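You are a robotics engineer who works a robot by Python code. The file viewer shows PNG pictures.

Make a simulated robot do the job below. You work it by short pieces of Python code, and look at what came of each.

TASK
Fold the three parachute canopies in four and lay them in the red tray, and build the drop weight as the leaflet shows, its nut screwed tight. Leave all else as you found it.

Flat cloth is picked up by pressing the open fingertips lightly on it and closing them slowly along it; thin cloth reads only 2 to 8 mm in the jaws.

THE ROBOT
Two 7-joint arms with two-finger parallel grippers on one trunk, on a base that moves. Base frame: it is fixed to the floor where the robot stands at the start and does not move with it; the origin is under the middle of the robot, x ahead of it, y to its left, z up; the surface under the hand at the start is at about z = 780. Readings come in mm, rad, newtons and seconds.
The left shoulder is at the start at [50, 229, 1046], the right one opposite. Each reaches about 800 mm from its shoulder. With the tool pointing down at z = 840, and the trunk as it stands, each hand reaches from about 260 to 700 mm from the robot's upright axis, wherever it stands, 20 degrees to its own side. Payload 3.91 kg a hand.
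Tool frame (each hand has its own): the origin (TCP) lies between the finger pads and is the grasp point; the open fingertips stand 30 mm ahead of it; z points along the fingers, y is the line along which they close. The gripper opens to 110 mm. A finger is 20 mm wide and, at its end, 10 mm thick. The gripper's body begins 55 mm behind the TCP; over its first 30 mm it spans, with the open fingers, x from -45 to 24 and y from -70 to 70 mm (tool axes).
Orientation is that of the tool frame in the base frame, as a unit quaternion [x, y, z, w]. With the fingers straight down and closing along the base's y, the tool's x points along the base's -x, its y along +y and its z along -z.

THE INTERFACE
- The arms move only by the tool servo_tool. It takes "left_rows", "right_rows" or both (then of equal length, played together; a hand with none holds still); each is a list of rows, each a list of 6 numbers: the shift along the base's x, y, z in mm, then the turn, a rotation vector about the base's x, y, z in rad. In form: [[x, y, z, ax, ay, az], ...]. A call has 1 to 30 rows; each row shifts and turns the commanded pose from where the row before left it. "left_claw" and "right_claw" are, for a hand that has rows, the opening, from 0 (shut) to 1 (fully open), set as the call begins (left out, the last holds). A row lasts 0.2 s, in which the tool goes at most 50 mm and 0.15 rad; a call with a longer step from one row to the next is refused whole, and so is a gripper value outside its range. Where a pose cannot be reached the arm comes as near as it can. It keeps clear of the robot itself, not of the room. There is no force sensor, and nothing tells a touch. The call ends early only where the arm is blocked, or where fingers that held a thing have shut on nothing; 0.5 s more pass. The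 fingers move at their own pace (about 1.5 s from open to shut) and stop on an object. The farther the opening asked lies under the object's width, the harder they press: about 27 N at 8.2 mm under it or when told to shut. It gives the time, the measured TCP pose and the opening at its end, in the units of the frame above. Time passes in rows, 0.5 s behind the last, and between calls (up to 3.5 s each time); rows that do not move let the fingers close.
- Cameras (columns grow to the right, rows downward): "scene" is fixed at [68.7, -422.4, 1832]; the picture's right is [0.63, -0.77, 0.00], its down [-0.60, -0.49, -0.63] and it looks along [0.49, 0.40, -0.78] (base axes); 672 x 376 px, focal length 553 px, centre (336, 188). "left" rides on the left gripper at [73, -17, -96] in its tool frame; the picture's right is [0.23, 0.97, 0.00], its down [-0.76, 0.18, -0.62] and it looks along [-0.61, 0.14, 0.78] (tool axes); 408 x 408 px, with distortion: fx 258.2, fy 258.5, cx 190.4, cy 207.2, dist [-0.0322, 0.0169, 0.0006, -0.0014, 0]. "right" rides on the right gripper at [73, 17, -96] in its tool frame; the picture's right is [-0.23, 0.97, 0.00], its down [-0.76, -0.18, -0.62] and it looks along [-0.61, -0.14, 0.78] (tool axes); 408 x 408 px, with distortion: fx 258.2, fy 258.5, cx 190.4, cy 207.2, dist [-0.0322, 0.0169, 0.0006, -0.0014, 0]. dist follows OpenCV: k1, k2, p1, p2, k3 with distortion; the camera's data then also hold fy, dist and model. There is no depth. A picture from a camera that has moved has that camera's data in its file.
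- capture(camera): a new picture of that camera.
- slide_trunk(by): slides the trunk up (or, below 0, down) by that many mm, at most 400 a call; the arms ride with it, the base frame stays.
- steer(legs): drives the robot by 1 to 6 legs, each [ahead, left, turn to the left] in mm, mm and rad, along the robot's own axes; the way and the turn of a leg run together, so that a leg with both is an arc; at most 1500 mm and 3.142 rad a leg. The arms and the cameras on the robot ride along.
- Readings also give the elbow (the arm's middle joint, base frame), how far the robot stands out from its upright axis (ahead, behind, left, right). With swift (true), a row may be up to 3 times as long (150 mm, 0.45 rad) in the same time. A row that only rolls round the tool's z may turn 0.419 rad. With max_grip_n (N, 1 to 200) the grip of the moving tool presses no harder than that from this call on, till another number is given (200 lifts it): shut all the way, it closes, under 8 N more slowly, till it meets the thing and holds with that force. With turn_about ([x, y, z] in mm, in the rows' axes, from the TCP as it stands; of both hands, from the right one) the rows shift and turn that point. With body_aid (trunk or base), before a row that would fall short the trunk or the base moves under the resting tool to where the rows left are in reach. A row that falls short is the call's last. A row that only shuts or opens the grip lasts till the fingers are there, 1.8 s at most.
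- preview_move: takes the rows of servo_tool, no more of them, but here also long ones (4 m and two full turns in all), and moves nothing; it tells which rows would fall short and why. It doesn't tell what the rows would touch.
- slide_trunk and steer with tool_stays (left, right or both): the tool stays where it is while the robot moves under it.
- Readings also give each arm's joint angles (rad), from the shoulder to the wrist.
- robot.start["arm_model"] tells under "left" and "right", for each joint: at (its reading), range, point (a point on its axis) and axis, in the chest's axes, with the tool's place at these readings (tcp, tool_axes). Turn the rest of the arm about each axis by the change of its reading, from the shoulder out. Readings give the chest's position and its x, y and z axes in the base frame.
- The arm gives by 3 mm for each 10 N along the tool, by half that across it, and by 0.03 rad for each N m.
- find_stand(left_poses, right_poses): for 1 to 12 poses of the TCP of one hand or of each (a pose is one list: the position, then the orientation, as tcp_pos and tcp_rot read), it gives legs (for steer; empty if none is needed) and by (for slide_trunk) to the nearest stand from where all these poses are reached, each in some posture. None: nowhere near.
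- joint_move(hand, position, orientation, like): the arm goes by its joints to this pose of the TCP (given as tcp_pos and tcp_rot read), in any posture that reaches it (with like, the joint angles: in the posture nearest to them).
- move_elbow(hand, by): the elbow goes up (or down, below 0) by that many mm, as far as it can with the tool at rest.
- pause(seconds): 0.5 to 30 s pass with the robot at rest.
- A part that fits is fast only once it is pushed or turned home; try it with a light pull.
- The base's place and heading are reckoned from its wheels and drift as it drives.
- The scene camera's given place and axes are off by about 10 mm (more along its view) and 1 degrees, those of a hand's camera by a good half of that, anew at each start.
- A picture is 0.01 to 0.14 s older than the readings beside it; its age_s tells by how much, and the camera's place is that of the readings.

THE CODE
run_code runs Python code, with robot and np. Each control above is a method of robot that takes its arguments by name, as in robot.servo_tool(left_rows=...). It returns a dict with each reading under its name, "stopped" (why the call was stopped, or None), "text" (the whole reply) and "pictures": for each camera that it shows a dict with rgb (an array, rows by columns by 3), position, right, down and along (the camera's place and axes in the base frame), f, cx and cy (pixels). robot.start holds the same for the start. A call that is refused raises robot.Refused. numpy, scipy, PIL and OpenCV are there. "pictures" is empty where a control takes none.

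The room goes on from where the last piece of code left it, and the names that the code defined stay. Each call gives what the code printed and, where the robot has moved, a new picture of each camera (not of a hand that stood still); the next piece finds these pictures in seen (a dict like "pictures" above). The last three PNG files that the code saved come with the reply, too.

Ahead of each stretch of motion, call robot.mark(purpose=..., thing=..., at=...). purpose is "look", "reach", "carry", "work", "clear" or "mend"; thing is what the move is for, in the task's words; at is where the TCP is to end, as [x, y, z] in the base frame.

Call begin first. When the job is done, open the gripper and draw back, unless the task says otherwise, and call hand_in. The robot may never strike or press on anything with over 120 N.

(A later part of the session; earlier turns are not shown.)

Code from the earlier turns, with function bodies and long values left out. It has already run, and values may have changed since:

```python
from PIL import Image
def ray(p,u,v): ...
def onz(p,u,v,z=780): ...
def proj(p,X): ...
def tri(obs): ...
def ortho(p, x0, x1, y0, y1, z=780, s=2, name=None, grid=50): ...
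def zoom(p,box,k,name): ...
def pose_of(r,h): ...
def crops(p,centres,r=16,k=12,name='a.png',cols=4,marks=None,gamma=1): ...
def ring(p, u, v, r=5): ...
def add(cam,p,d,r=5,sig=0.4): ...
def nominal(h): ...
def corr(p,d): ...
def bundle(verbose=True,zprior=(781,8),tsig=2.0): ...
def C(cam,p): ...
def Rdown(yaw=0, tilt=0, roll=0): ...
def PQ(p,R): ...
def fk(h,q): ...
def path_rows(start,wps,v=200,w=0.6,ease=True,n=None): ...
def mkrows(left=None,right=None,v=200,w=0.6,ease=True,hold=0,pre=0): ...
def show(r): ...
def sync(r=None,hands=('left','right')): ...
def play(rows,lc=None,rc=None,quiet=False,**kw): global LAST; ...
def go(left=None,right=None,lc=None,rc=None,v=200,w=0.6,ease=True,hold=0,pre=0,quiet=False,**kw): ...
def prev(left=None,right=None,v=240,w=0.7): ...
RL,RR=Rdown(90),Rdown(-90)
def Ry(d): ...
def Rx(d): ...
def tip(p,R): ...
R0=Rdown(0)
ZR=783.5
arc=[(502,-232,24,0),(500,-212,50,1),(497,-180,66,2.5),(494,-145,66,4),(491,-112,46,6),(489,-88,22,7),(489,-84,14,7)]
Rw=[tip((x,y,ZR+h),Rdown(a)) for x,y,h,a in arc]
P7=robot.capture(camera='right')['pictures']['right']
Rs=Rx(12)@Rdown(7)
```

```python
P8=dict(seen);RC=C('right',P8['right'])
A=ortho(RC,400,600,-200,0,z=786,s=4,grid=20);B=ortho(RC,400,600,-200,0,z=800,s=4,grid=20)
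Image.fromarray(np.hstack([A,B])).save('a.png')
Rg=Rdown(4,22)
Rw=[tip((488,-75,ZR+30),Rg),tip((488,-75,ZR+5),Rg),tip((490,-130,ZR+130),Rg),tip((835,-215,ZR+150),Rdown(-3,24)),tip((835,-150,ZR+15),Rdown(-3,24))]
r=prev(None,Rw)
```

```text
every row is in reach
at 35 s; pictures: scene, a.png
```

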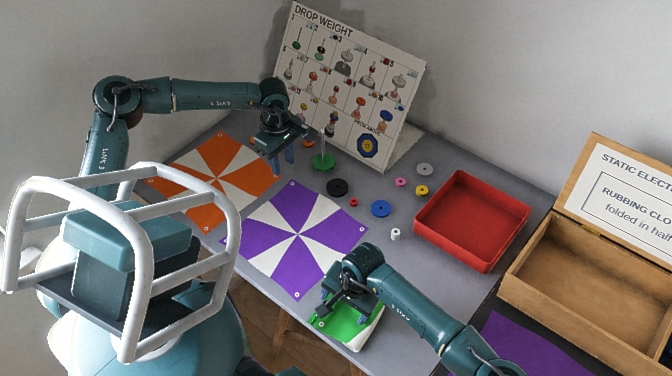

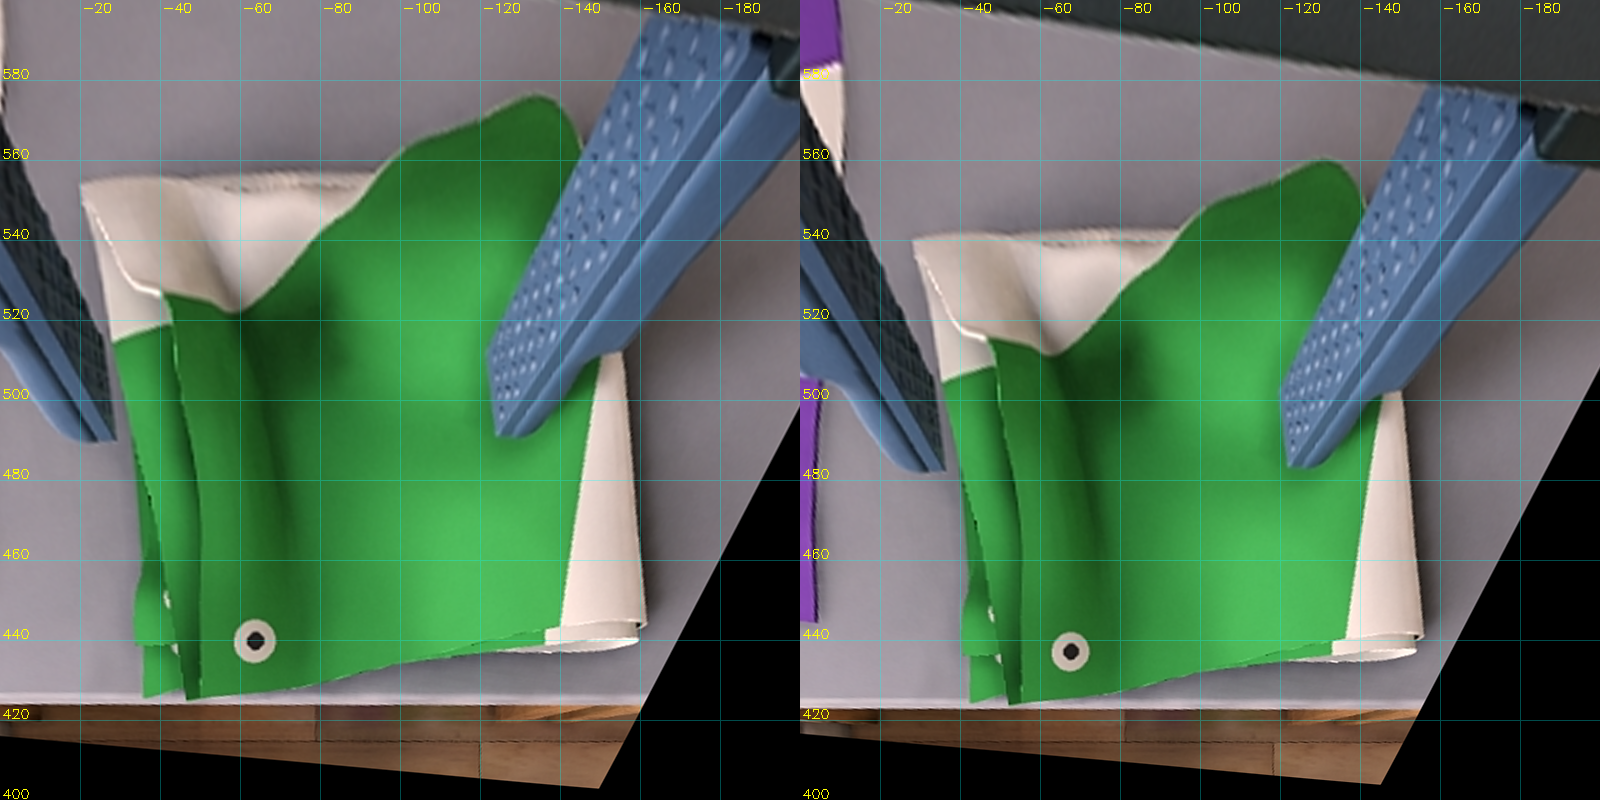

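```python
robot.mark(purpose='reach',thing='green canopy',at=[486,-82,815])
r=go(None,[tip((492,-82,ZR+40),Rx(4)@Rdown(5,12)),tip((497,-82,ZR+32),Rg),tip((497,-82,ZR+12),Rg)],rc=48,v=70,w=0.45,quiet=True)
r=go(None,[tip((497,-82,ZR+3),Rg)],v=25,hold=1)
```

```text
t=38.1 
 L tcp [656.  240.5 905. ] err [1.  0.5 0. ] rot 0.003 w 36.0 elbow [ 410.  403. 1153.] q [2.05, 0.65, -2.16, 1.45, -1.15, 1.35, -0.93]
 R tcp [486.3 -82.4 816.6] err [0.5 0.4 2.3] rot 0.007 w 47.8 elbow [ 448. -383. 1041.] q [1.57, 0.58, -1.78, 2.32, -2.1, 1.46, -1.41] 
 base [130.1, -3.9, 0.001] out [580.0, 300.0, 480.0, 450.0] chest z 1044.9
at 38 s; pictures: scene, right
```

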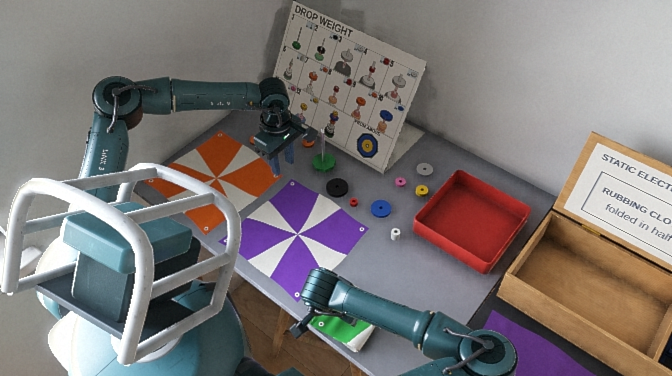

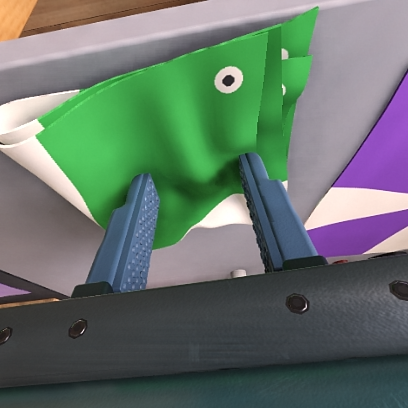

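```python
for w_ in (37,26,15):
    r=go(None,[tip((497,-82,ZR+3.4),Rg)],rc=w_,v=30,quiet=True)
r=go(None,[tip((497,-82,ZR+4.2),Rg)],rc=0,v=30,hold=2)
robot.mark(purpose='carry',thing='green canopy',at=[490,-100,870])
r=go(None,[tip((500,-90,ZR+35),Rg),tip((505,-105,ZR+65),Rg)],v=90)
```

```text
t=45.9 
 L tcp [656.  240.6 904.9] err [ 1.   0.6 -0.1] rot 0.002 w 36.0 elbow [ 410.  403. 1153.] q [2.05, 0.65, -2.16, 1.45, -1.15, 1.35, -0.93]
 R tcp [486.1 -81.6 816.4] err [0.3 1.2 0.9] rot 0.005 w 5.6 elbow [ 449. -381. 1041.] q [1.57, 0.58, -1.78, 2.32, -2.1, 1.47, -1.41] 
 base [130.1, -3.8, 0.003] out [580.0, 300.0, 480.0, 440.0] chest z 1044.8
t=47.3 
 L tcp [656.2 240.5 904.9] err [ 1.2  0.5 -0.1] rot 0.002 w 36.0 elbow [ 410.  403. 1153.] q [2.05, 0.65, -2.16, 1.45, -1.15, 1.35, -0.93]
 R tcp [ 494.1 -105.6  876.5] err [0.3 0.2 0.2] rot 0.002 w 5.3 elbow [ 429. -410. 1074.] q [1.7, 0.69, -1.66, 2.35, -1.9, 1.51, -1.53] 
 base [130.1, -3.9, 0.003] out [580.0, 300.0, 480.0, 470.0] chest z 1044.7
at 47 s; pictures: scene, right
```

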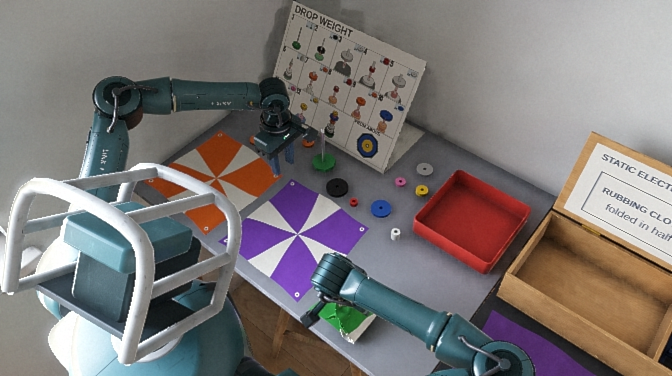

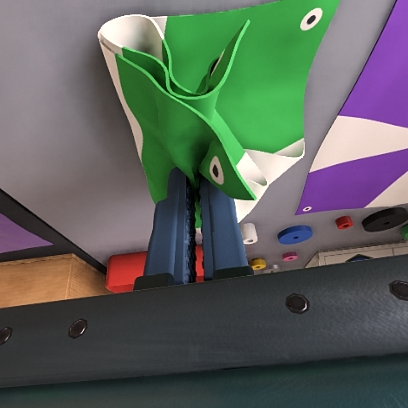

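```python
P9=dict(seen)
zoom(P9['right'],(70,0,370,260),4,'a.png');zoom(P9['scene'],(295,275,395,365),10,'b.png')
```

```text
at 47 s; pictures: a.png, b.png
```

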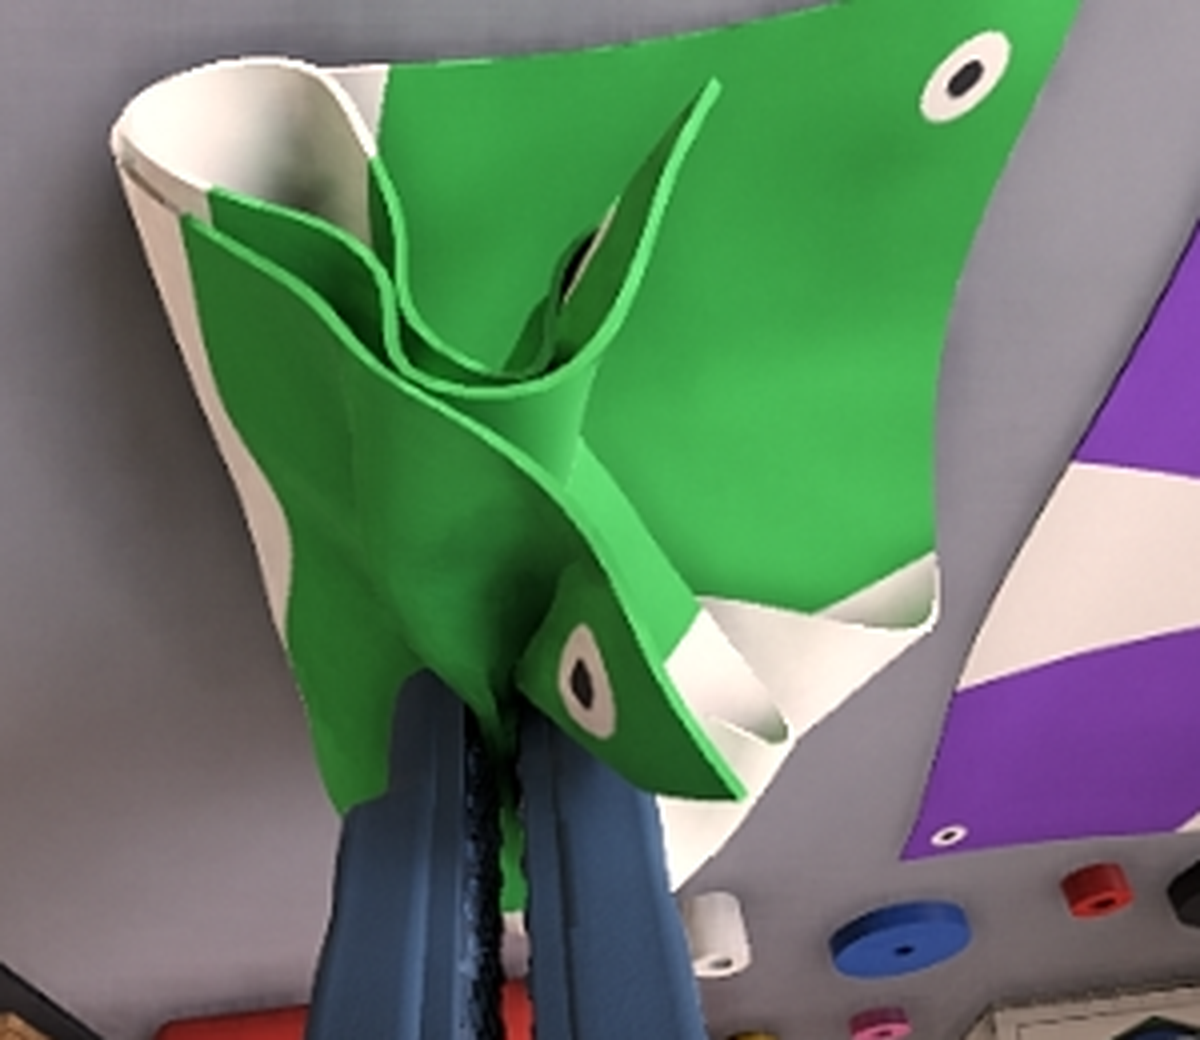

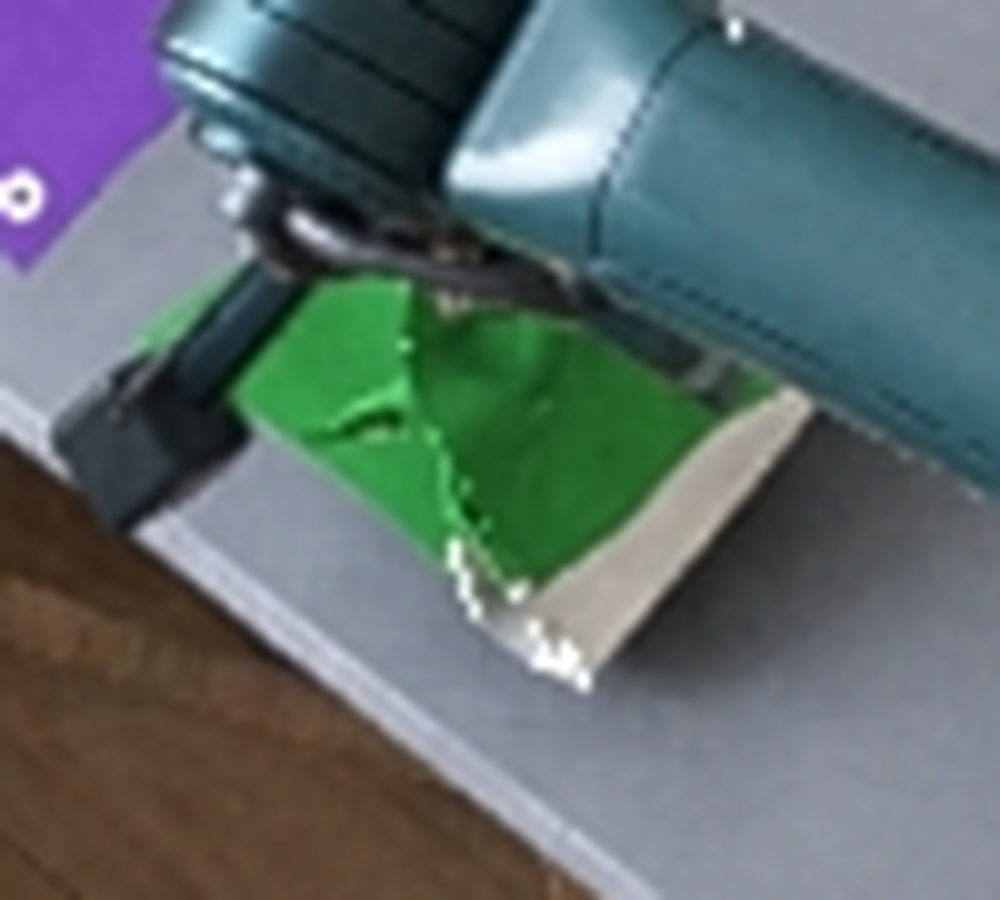

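```python
RC=C('right',P9['right'])
print(onz(RC,*ring(P9['right'],311,19,14),783.5),onz(RC,304,140,783.5), onz(C('right',P7),268,66,783.5))
ortho(RC,400,600,-200,0,z=783.5,s=4,grid=20,name='a.png');
```

```text
[466.4 -32.  783.5] [561.6 -13.1 783.5] [439.4 -45.2 783.5]
at 47 s; pictures: a.png
```

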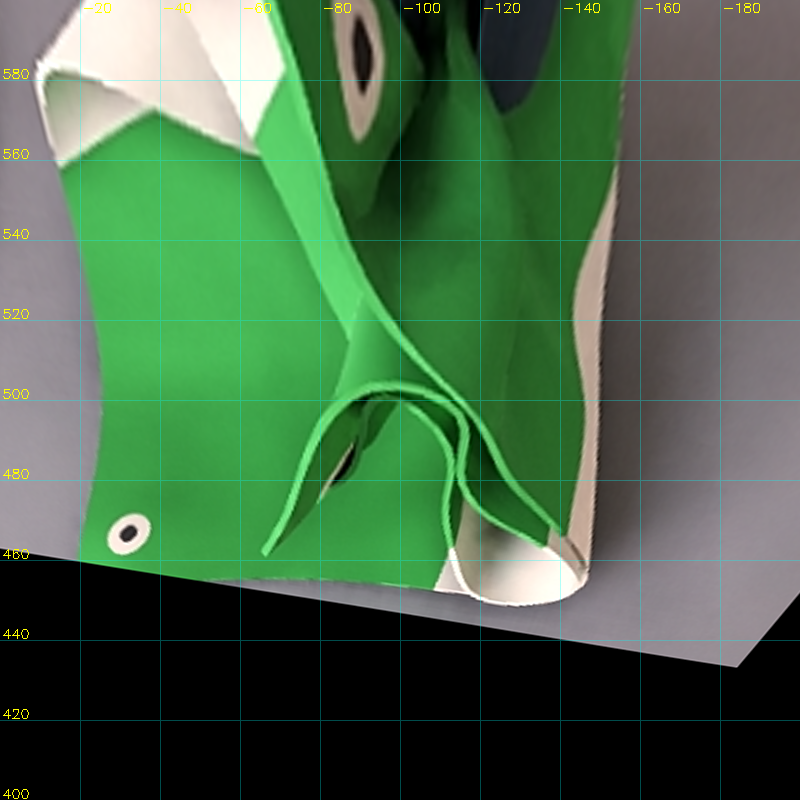

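```python
robot.mark(purpose='mend',thing='green canopy',at=[506,-85,820])
Rg2=Rdown(2,16)
r=go(None,[tip((514,-84,ZR+40),Rg2),tip((516,-88,ZR+7),Rg2)],v=60,quiet=True)
r=go(None,[tip((516,-72,ZR+7),Rg2)],rc=52,v=40,quiet=True)
r=go(None,[tip((520,-85,ZR+45),Rg2),tip((530,-120,ZR+60),Rg)],v=100)
```

```text
t=51.4 
 L tcp [656.2 240.6 904.7] err [ 1.2  0.6 -0.3] rot 0.002 w 36.0 elbow [ 410.  403. 1154.] q [2.05, 0.65, -2.16, 1.45, -1.15, 1.35, -0.93]
 R tcp [ 519.  -119.9  871. ] err [ 0.2  0.9 -0.3] rot 0.003 w 51.7 elbow [ 420. -423. 1071.] q [1.68, 0.74, -1.68, 2.28, -1.91, 1.46, -1.63] 
 base [130.1, -3.8, 0.003] out [580.0, 300.0, 480.0, 490.0] chest z 1046.2
at 51 s; pictures: scene, right
```

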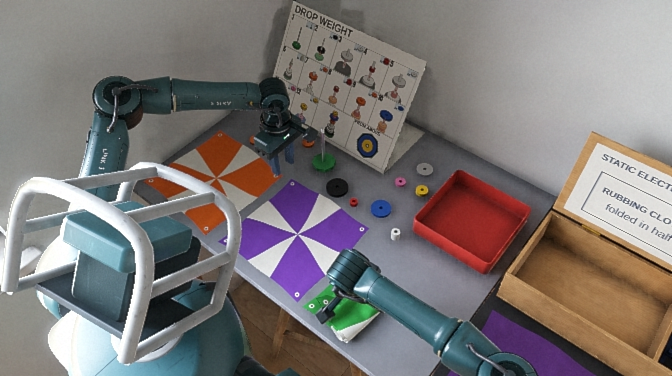

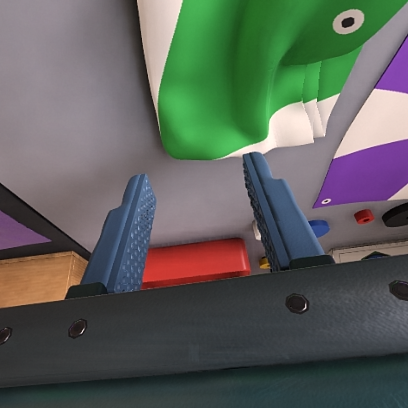

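```python
P10=dict(seen);RC=C('right',P10['right']);SC_=C('scene',P10['scene'])
zoom(P10['right'],(110,0,408,200),4,'a.png');zoom(P10['scene'],(295,275,395,355),10,'b.png')
A=ortho(RC,420,620,-180,20,z=790,s=4,grid=20);B=ortho(SC_,420,620,-180,20,z=786,s=4,grid=20)
Image.fromarray(np.hstack([A,B])).save('c.png')
```

```text
at 51 s; pictures: a.png, b.png, c.png
```

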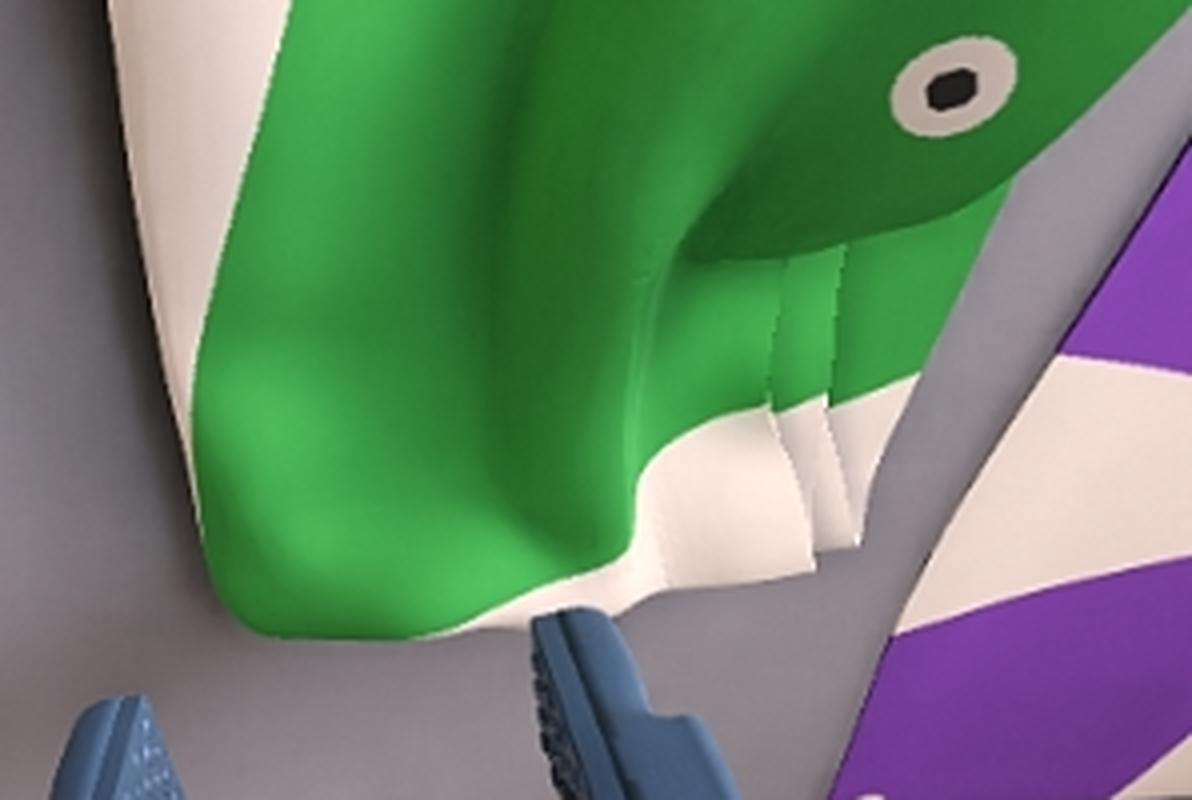

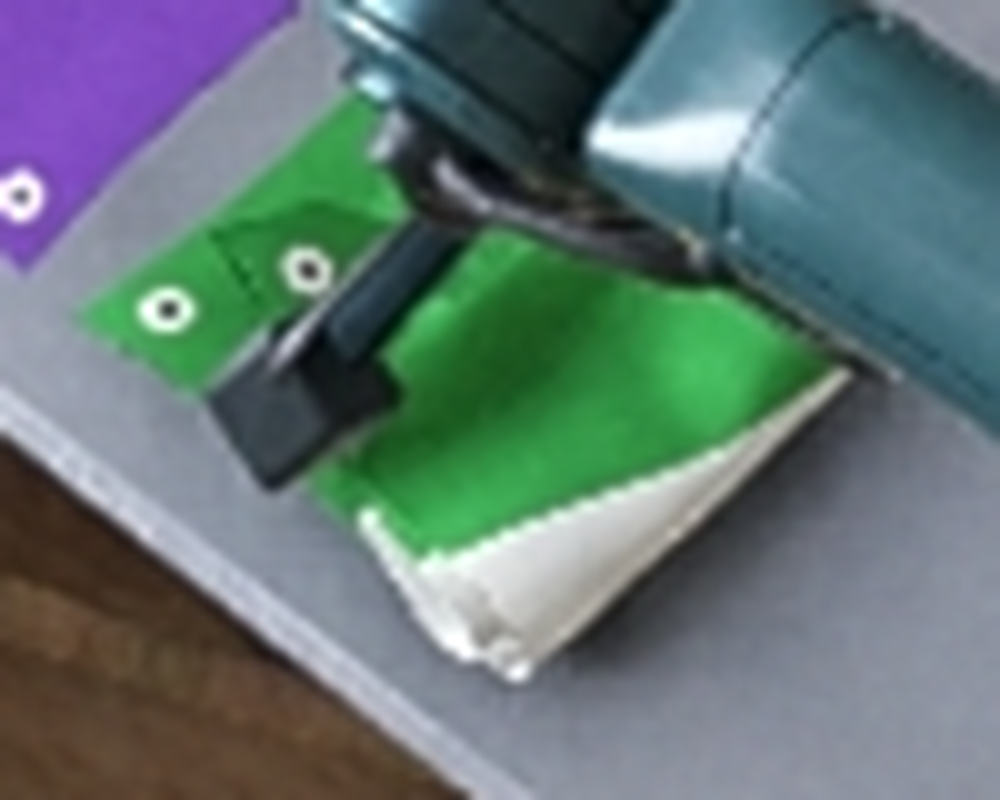

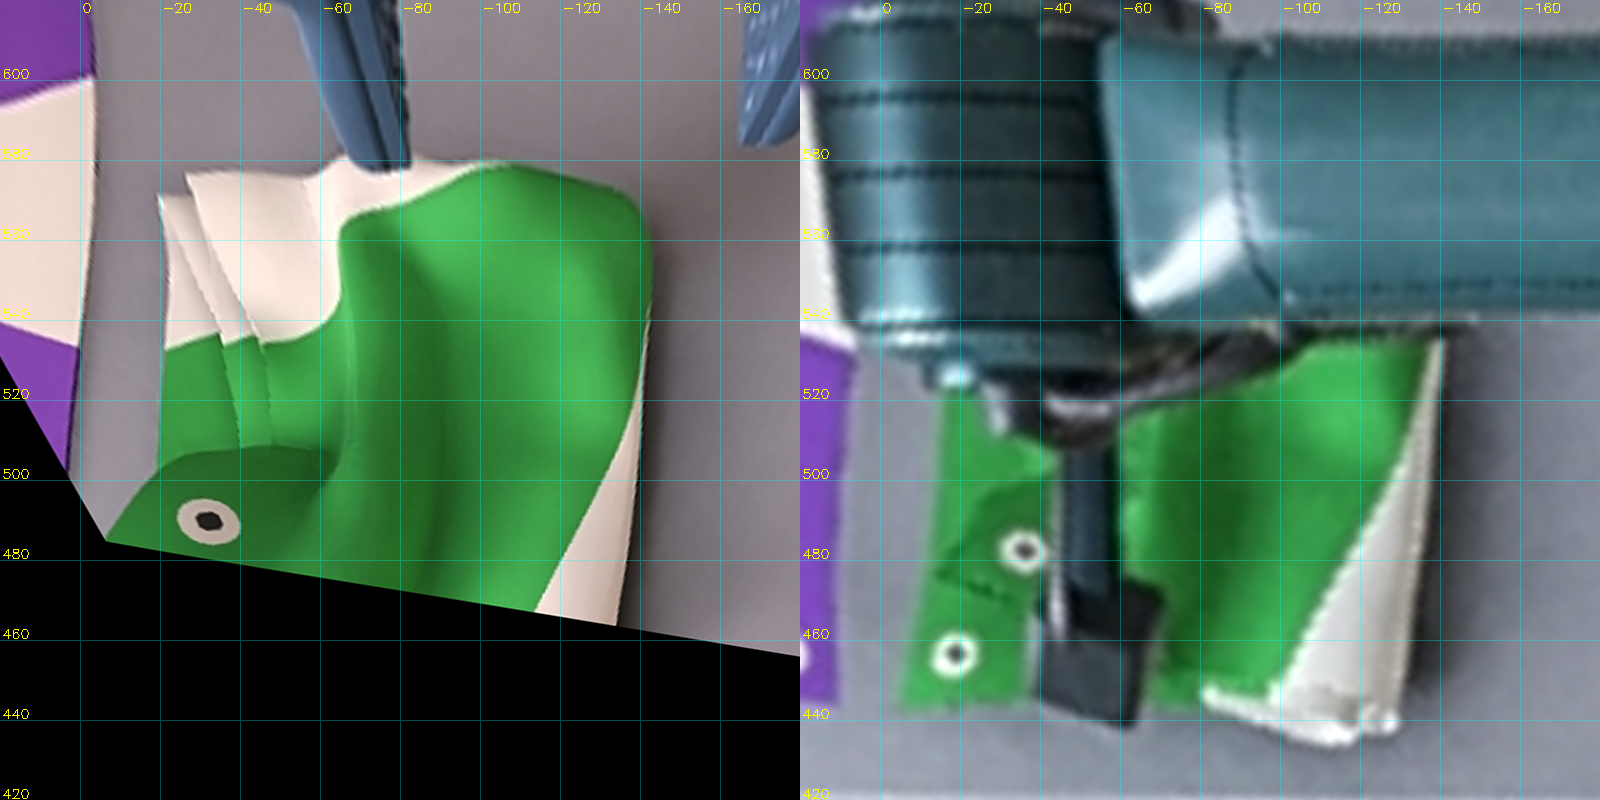

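```python
robot.mark(purpose='reach',thing='green canopy',at=[505,-128,815])
Rg=Rdown(-6,22)
r=go(None,[tip((517,-128,ZR+35),Rg),tip((517,-128,ZR+12),Rg)],rc=44,v=80,quiet=True)
r=go(None,[tip((517,-128,ZR+3.5),Rg)],v=25,hold=1)
r=go(None,[tip((517.6,-122,ZR+3.5),Rg)],rc=32,v=30,quiet=True)
r=go(None,[tip((518.2,-116,ZR+3.5),Rg)],rc=20,v=30)
zoom(robot.capture(camera='right')['pictures']['right'],(70,0,408,280),3,'a.png')
```

```text
t=53.8 
 L tcp [656.1 240.5 905. ] err [1.1 0.5 0. ] rot 0.003 w 36.0 elbow [ 410.  402. 1154.] q [2.05, 0.65, -2.16, 1.45, -1.15, 1.35, -0.93]
 R tcp [ 506.4 -126.6  815.8] err [0.6 0.2 1. ] rot 0.007 w 43.5 elbow [ 426. -417. 1040.] q [1.56, 0.71, -1.78, 2.3, -2.1, 1.48, -1.39] 
 base [130.1, -3.9, 0.001] out [580.0, 300.0, 480.0, 480.0] chest z 1046.4
t=55.3 
 L tcp [656.  240.5 904.9] err [ 1.   0.5 -0.1] rot 0.000 w 36.0 elbow [ 410.  402. 1154.] q [2.05, 0.65, -2.16, 1.45, -1.15, 1.35, -0.93]
 R tcp [ 507.9 -114.9  815.9] err [ 0.9 -0.1  1.1] rot 0.008 w 19.4 elbow [ 435. -405. 1039.] q [1.56, 0.66, -1.77, 2.28, -2.1, 1.49, -1.36] 
 base [130.1, -3.9, 0.001] out [580.0, 300.0, 480.0, 470.0] chest z 1046.3
at 55 s; pictures: scene, right, a.png
```

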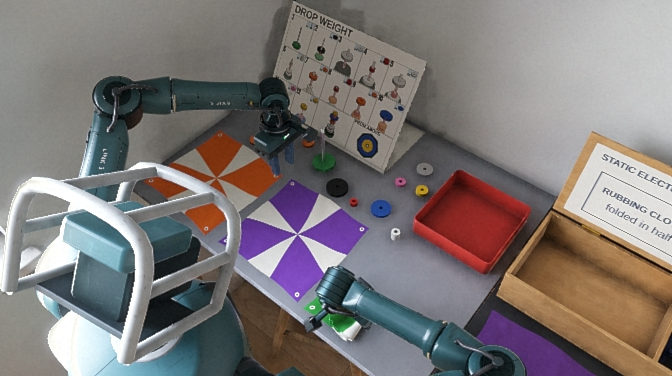

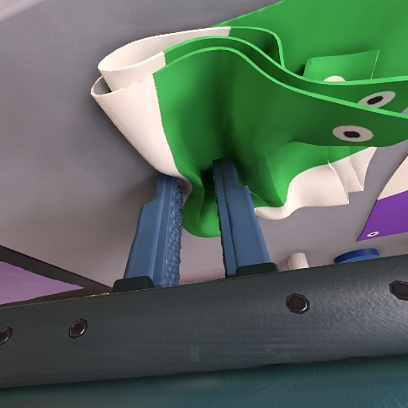

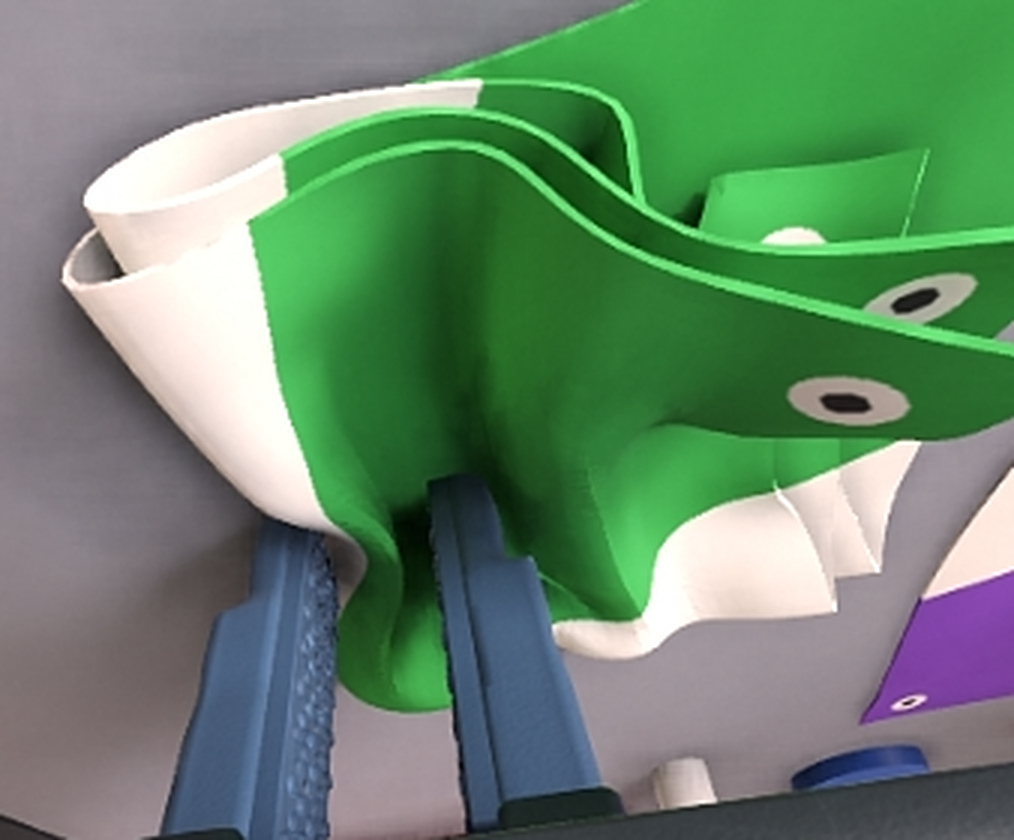

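```python
r=go(None,[tip((519,-108,ZR+4),Rg)],rc=0,v=30,hold=2)
robot.mark(purpose='carry',thing='green canopy',at=[560,-110,960])
r=go(None,[tip((522,-98,ZR+40),Rg),tip((530,-85,ZR+85),Rg),tip((570,-100,ZR+160),Rg)],v=110)
```

```text
t=56.2 
 L tcp [656.  240.5 904.9] err [ 1.   0.5 -0.1] rot 0.000 w 36.0 elbow [ 410.  402. 1154.] q [2.05, 0.65, -2.16, 1.45, -1.15, 1.35, -0.93]
 R tcp [ 508.3 -106.8  816.6] err [0.5 0.  1.3] rot 0.004 w 8.3 elbow [ 439. -397. 1038.] q [1.56, 0.64, -1.76, 2.27, -2.09, 1.5, -1.35] 
 base [130.1, -3.9, 0.001] out [580.0, 300.0, 480.0, 460.0] chest z 1046.2
t=58.6 
 L tcp [656.2 240.6 904.8] err [ 1.2  0.6 -0.2] rot 0.002 w 36.0 elbow [ 410.  403. 1155.] q [2.05, 0.65, -2.16, 1.46, -1.15, 1.34, -0.93]
 R tcp [559.5 -98.6 971.2] err [ 0.7  0.2 -0.1] rot 0.001 w 7.1 elbow [ 438. -386. 1115.] q [1.82, 0.59, -1.5, 2.04, -1.68, 1.65, -1.61] 
 base [130.1, -3.8, 0.003] out [580.0, 300.0, 480.0, 450.0] chest z 1047.4
at 59 s; pictures: scene, right
```

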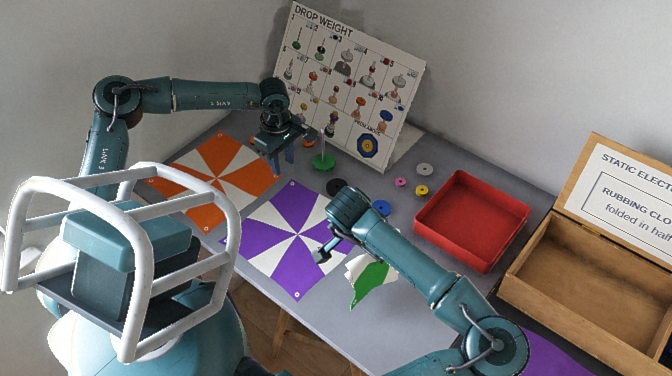

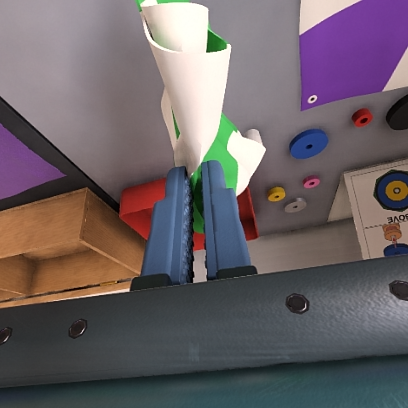

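```python
P11=dict(seen);RC=C('right',P11['right']);SC_=C('scene',P11['scene'])
zoom(P11['right'],(90,0,300,260),4,'a.png');zoom(P11['scene'],(325,230,425,330),10,'b.png')
print('low corner',tri([(RC,139,3),(SC_,350.5,310)]))
print('near fold end',tri([(RC,190,52),(SC_,351,277)]))
print([onz(SC_,350.5,310,z) for z in (800,830,860)],[onz(SC_,398,279,z) for z in (830,860,890)])
```

```text
low corner (array([ 499.8, -108.1,  839.2]), [array([-10.8, -46.4]), array([ 7. , -7.3])])
near fold end (array([511.9, -85.9, 913.4]), [array([ -7.6, -19.1]), array([ 1.8, -3.5])])
[array([494.5, -94.7, 800. ]), array([ 482.1, -104.2,  830. ]), array([ 469.7, -113.8,  860. ])] [array([ 600.8, -137.9,  830. ]), array([ 584.9, -146.4,  860. ]), array([ 569., -155.,  890.])]
at 59 s; pictures: a.png, b.png
```

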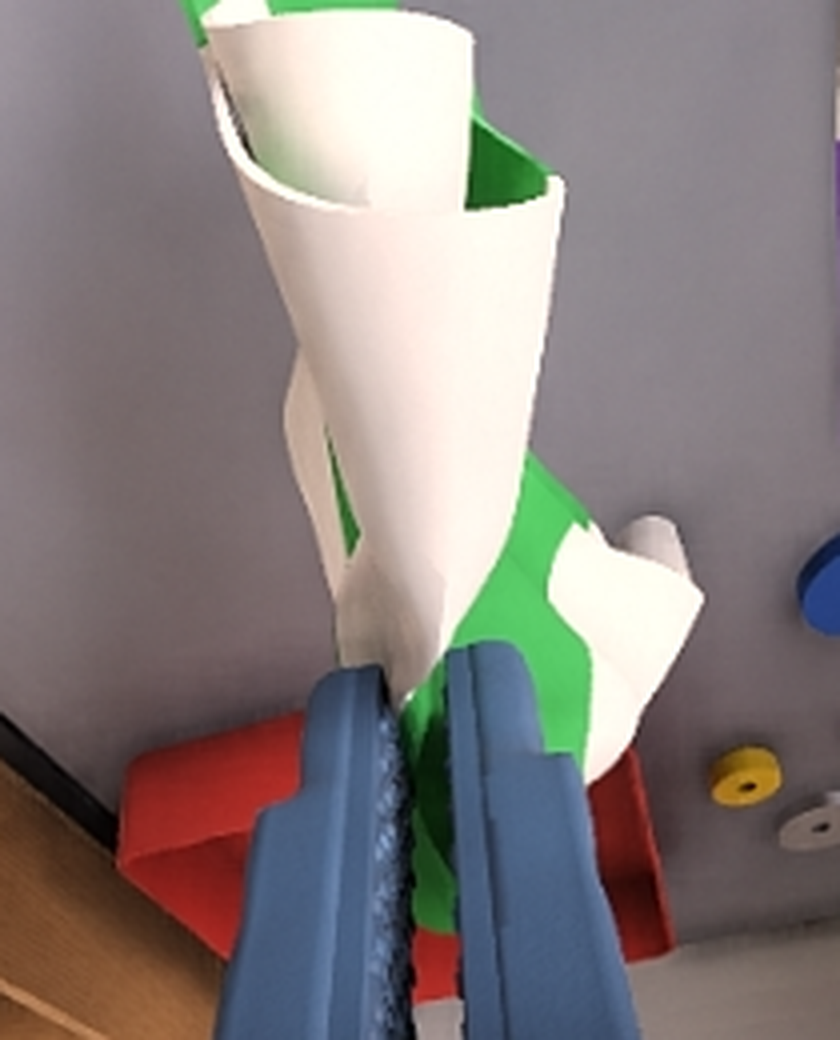

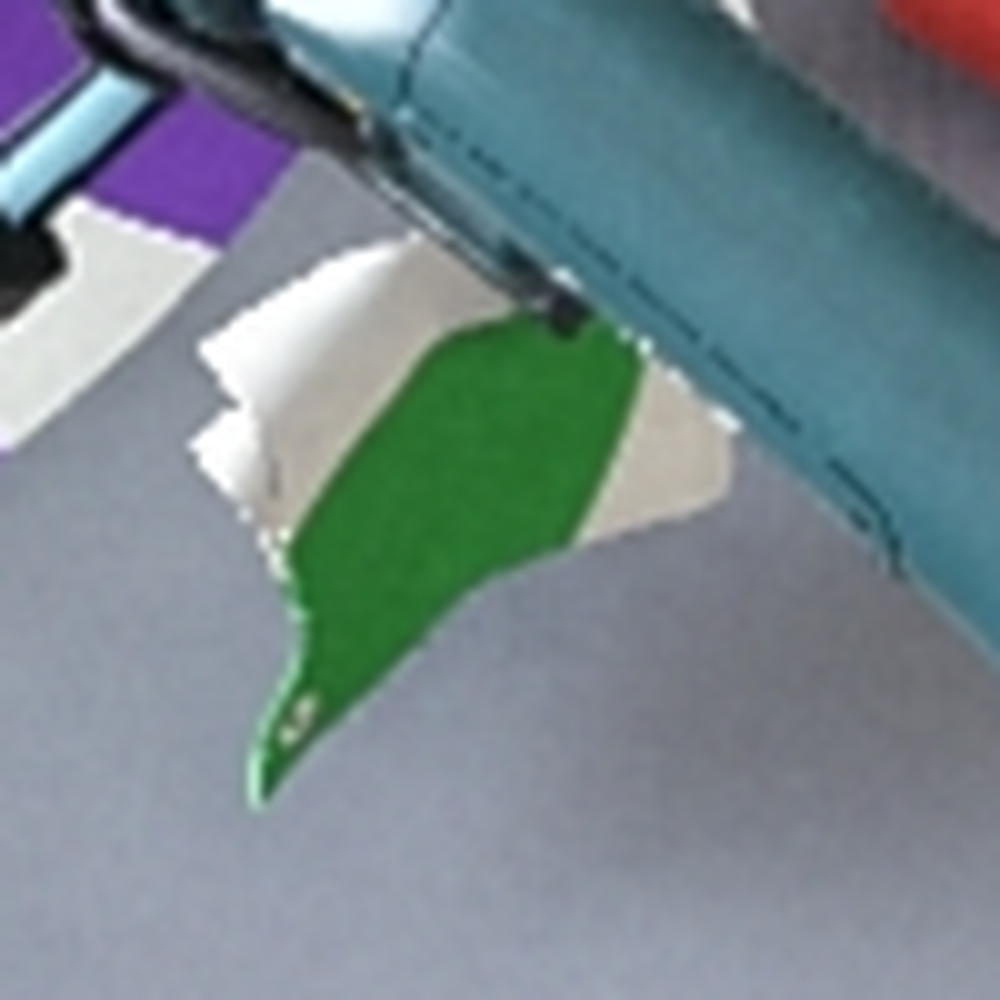

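```python
Rt=Rdown(0,27)
Rw=[tip((700,-85,ZR+180),Rdown(-3,25)),tip((820,-65,ZR+175),Rdown(0,28)),tip((856,-55,ZR+160),Rdown(0,30)),tip((858,-100,ZR+118),Rdown(0,28)),tip((858,-145,ZR+80),Rt)]
r=prev(None,Rw+[tip((858,-190,ZR+48),Rt),tip((858,-222,ZR+15),Rt)])
if 'every row' in r['text']:
    robot.mark(purpose='carry',thing='green canopy',at=[845,-222,825])
    r=go(None,Rw[:3],v=160,quiet=True)
    r=go(None,Rw[3:],v=90)
```

```text
every row is in reach
t=64.0 
 L tcp [656.2 240.6 904.8] err [ 1.2  0.6 -0.2] rot 0.002 w 36.0 elbow [ 410.  403. 1155.] q [2.05, 0.65, -2.16, 1.46, -1.15, 1.34, -0.93]
 R tcp [ 844.7 -145.   889.6] err [ 0.3  0.  -0.6] rot 0.004 w 7.1 elbow [ 486. -273. 1052.] q [1.58, 0.21, -1.56, 0.71, -1.82, 1.18, -2.59] 
 base [130.1, -3.8, 0.003] out [740.0, 300.0, 480.0, 340.0] chest z 1047.4
at 64 s; pictures: scene, right
```

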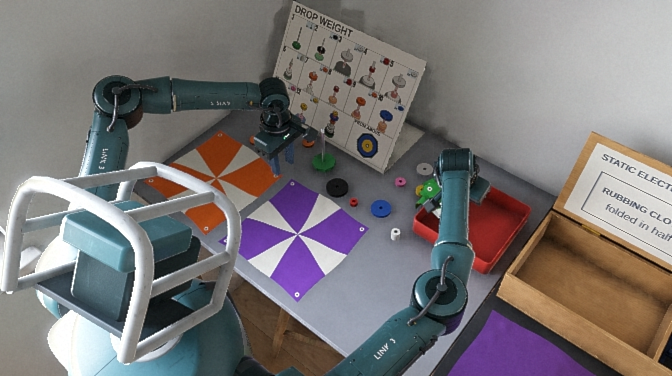

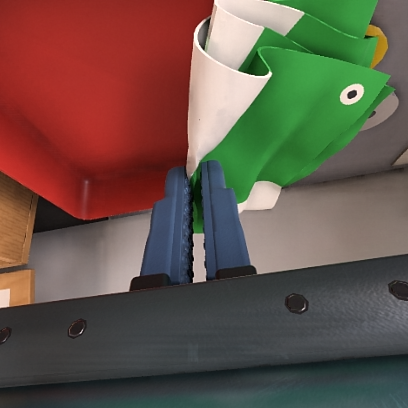

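```python
Re=Rx(8)@Rt
r=go(None,[tip((858,-190,ZR+52),Rt),tip((858,-212,ZR+32),Rx(4)@Rt),tip((858,-222,ZR+17),Re)],v=80)
zoom(robot.capture(camera='right')['pictures']['right'],(70,0,408,280),3,'a.png')
zoom(robot.capture(camera='scene')['pictures']['scene'],(400,150,550,290),7,'b.png')
```

```text
t=66.0 
 L tcp [656.2 240.5 904.8] err [ 1.2  0.5 -0.2] rot 0.002 w 36.0 elbow [ 410.  403. 1155.] q [2.05, 0.65, -2.16, 1.46, -1.15, 1.34, -0.93]
 R tcp [ 845.2 -225.5  826.9] err [ 0.8  0.2 -0.1] rot 0.001 w 7.1 elbow [ 470. -330. 1013.] q [1.45, 0.4, -1.48, 0.74, -1.71, 1.03, -2.76] 
 base [130.1, -3.9, 0.003] out [740.0, 300.0, 480.0, 390.0] chest z 1047.4
at 66 s; pictures: scene, right, a.png, b.png
```

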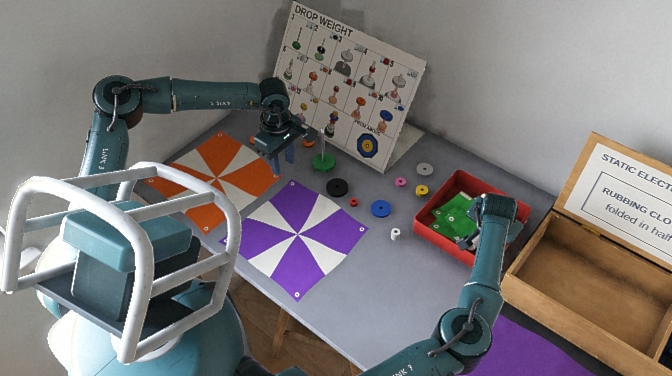

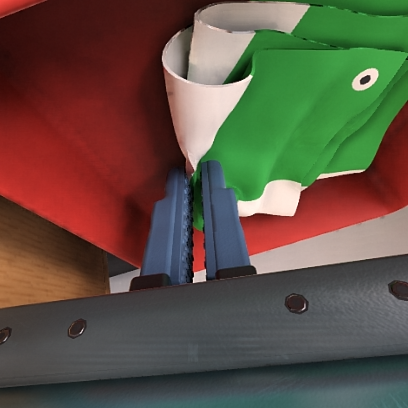

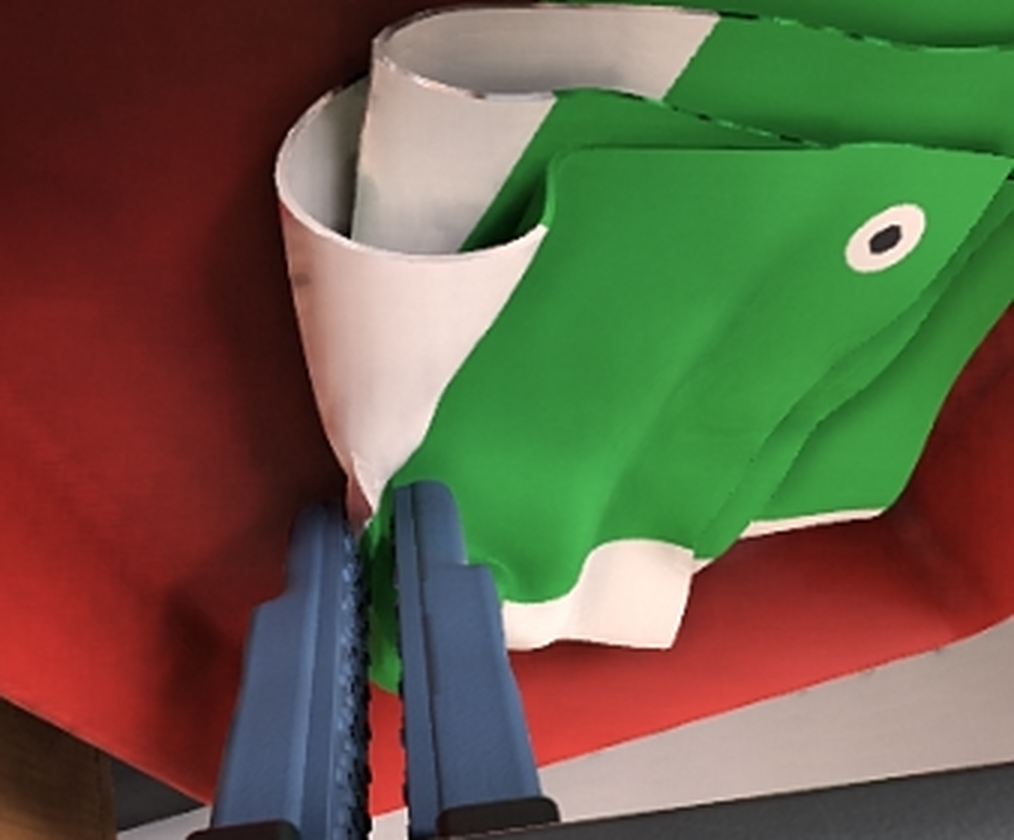

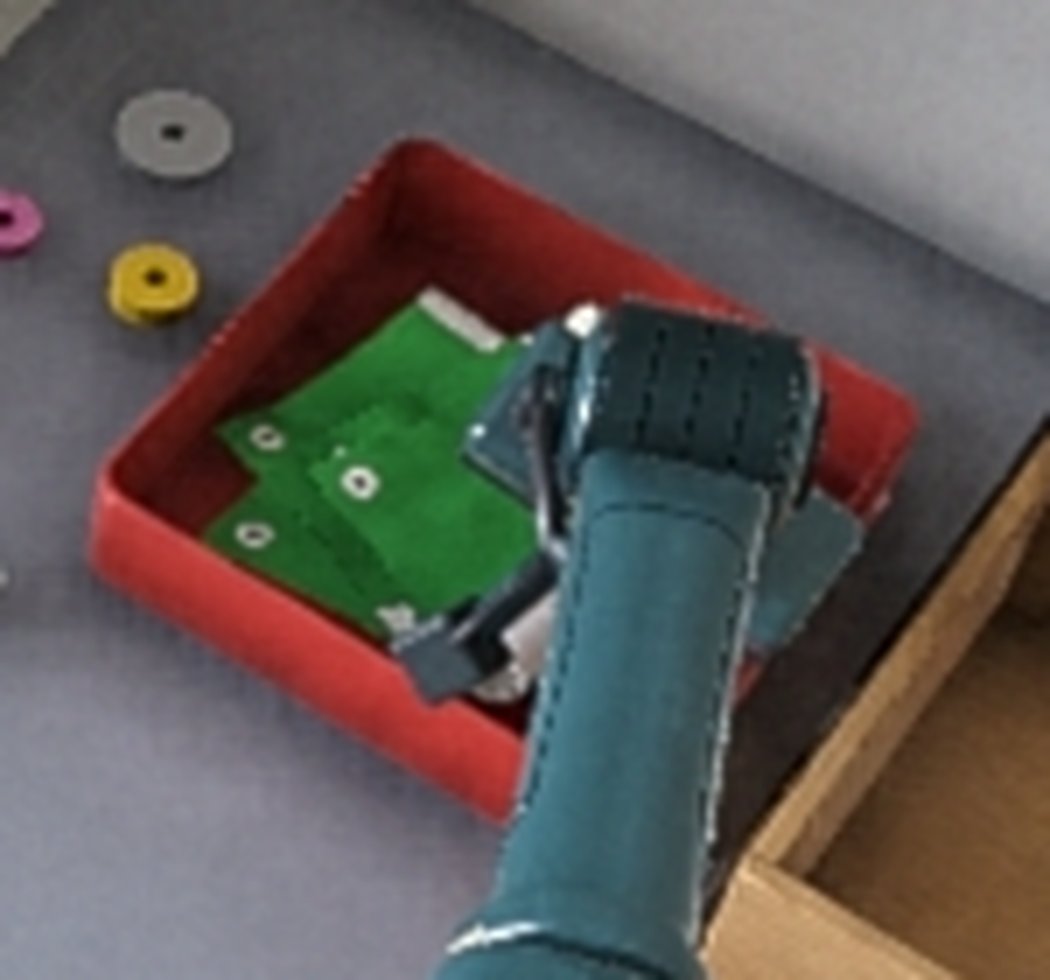

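```python
robot.mark(purpose='clear',thing='green canopy',at=[790,-200,900])
r=go(None,[tip((858,-214,ZR+17),Re)],rc=36,v=30,hold=1,quiet=True)
r=go(None,[tip((850,-208,ZR+60),Re),tip((815,-185,ZR+105),Rdown(-5,20))],v=130,quiet=True)
P12=robot.capture(camera='right')['pictures']['right']
robot.mark(purpose='reach',thing='purple canopy',at=[668,21,890])
r=go(None,[((720,-90,915),Rdown(-45,8)),((662,15,890),RR)],v=200,w=0.7)
zoom(P12,(0,0,408,300),3,'a.png')
Sx=robot.capture(camera='scene')['pictures']['scene']
zoom(Sx,(400,150,550,290),7,'b.png')
ortho(C('scene',Sx),730,970,-290,-50,z=790,s=4,grid=20,name='c.png');
```

```text
t=71.2 
 L tcp [656.3 240.5 904.8] err [ 1.3  0.5 -0.2] rot 0.002 w 36.0 elbow [ 410.  403. 1155.] q [2.05, 0.65, -2.16, 1.46, -1.15, 1.34, -0.93]
 R tcp [662.4  15.6 889.5] err [ 0.4  0.6 -0.5] rot 0.000 w 36.0 elbow [ 489. -229. 1055.] q [1.59, 0.06, -1.49, 1.08, -1.6, 1.66, -0.55] 
 base [130.1, -3.8, 0.001] out [590.0, 300.0, 480.0, 300.0] chest z 1047.4
at 71 s; pictures: scene, right, a.png, b.png, c.png
```

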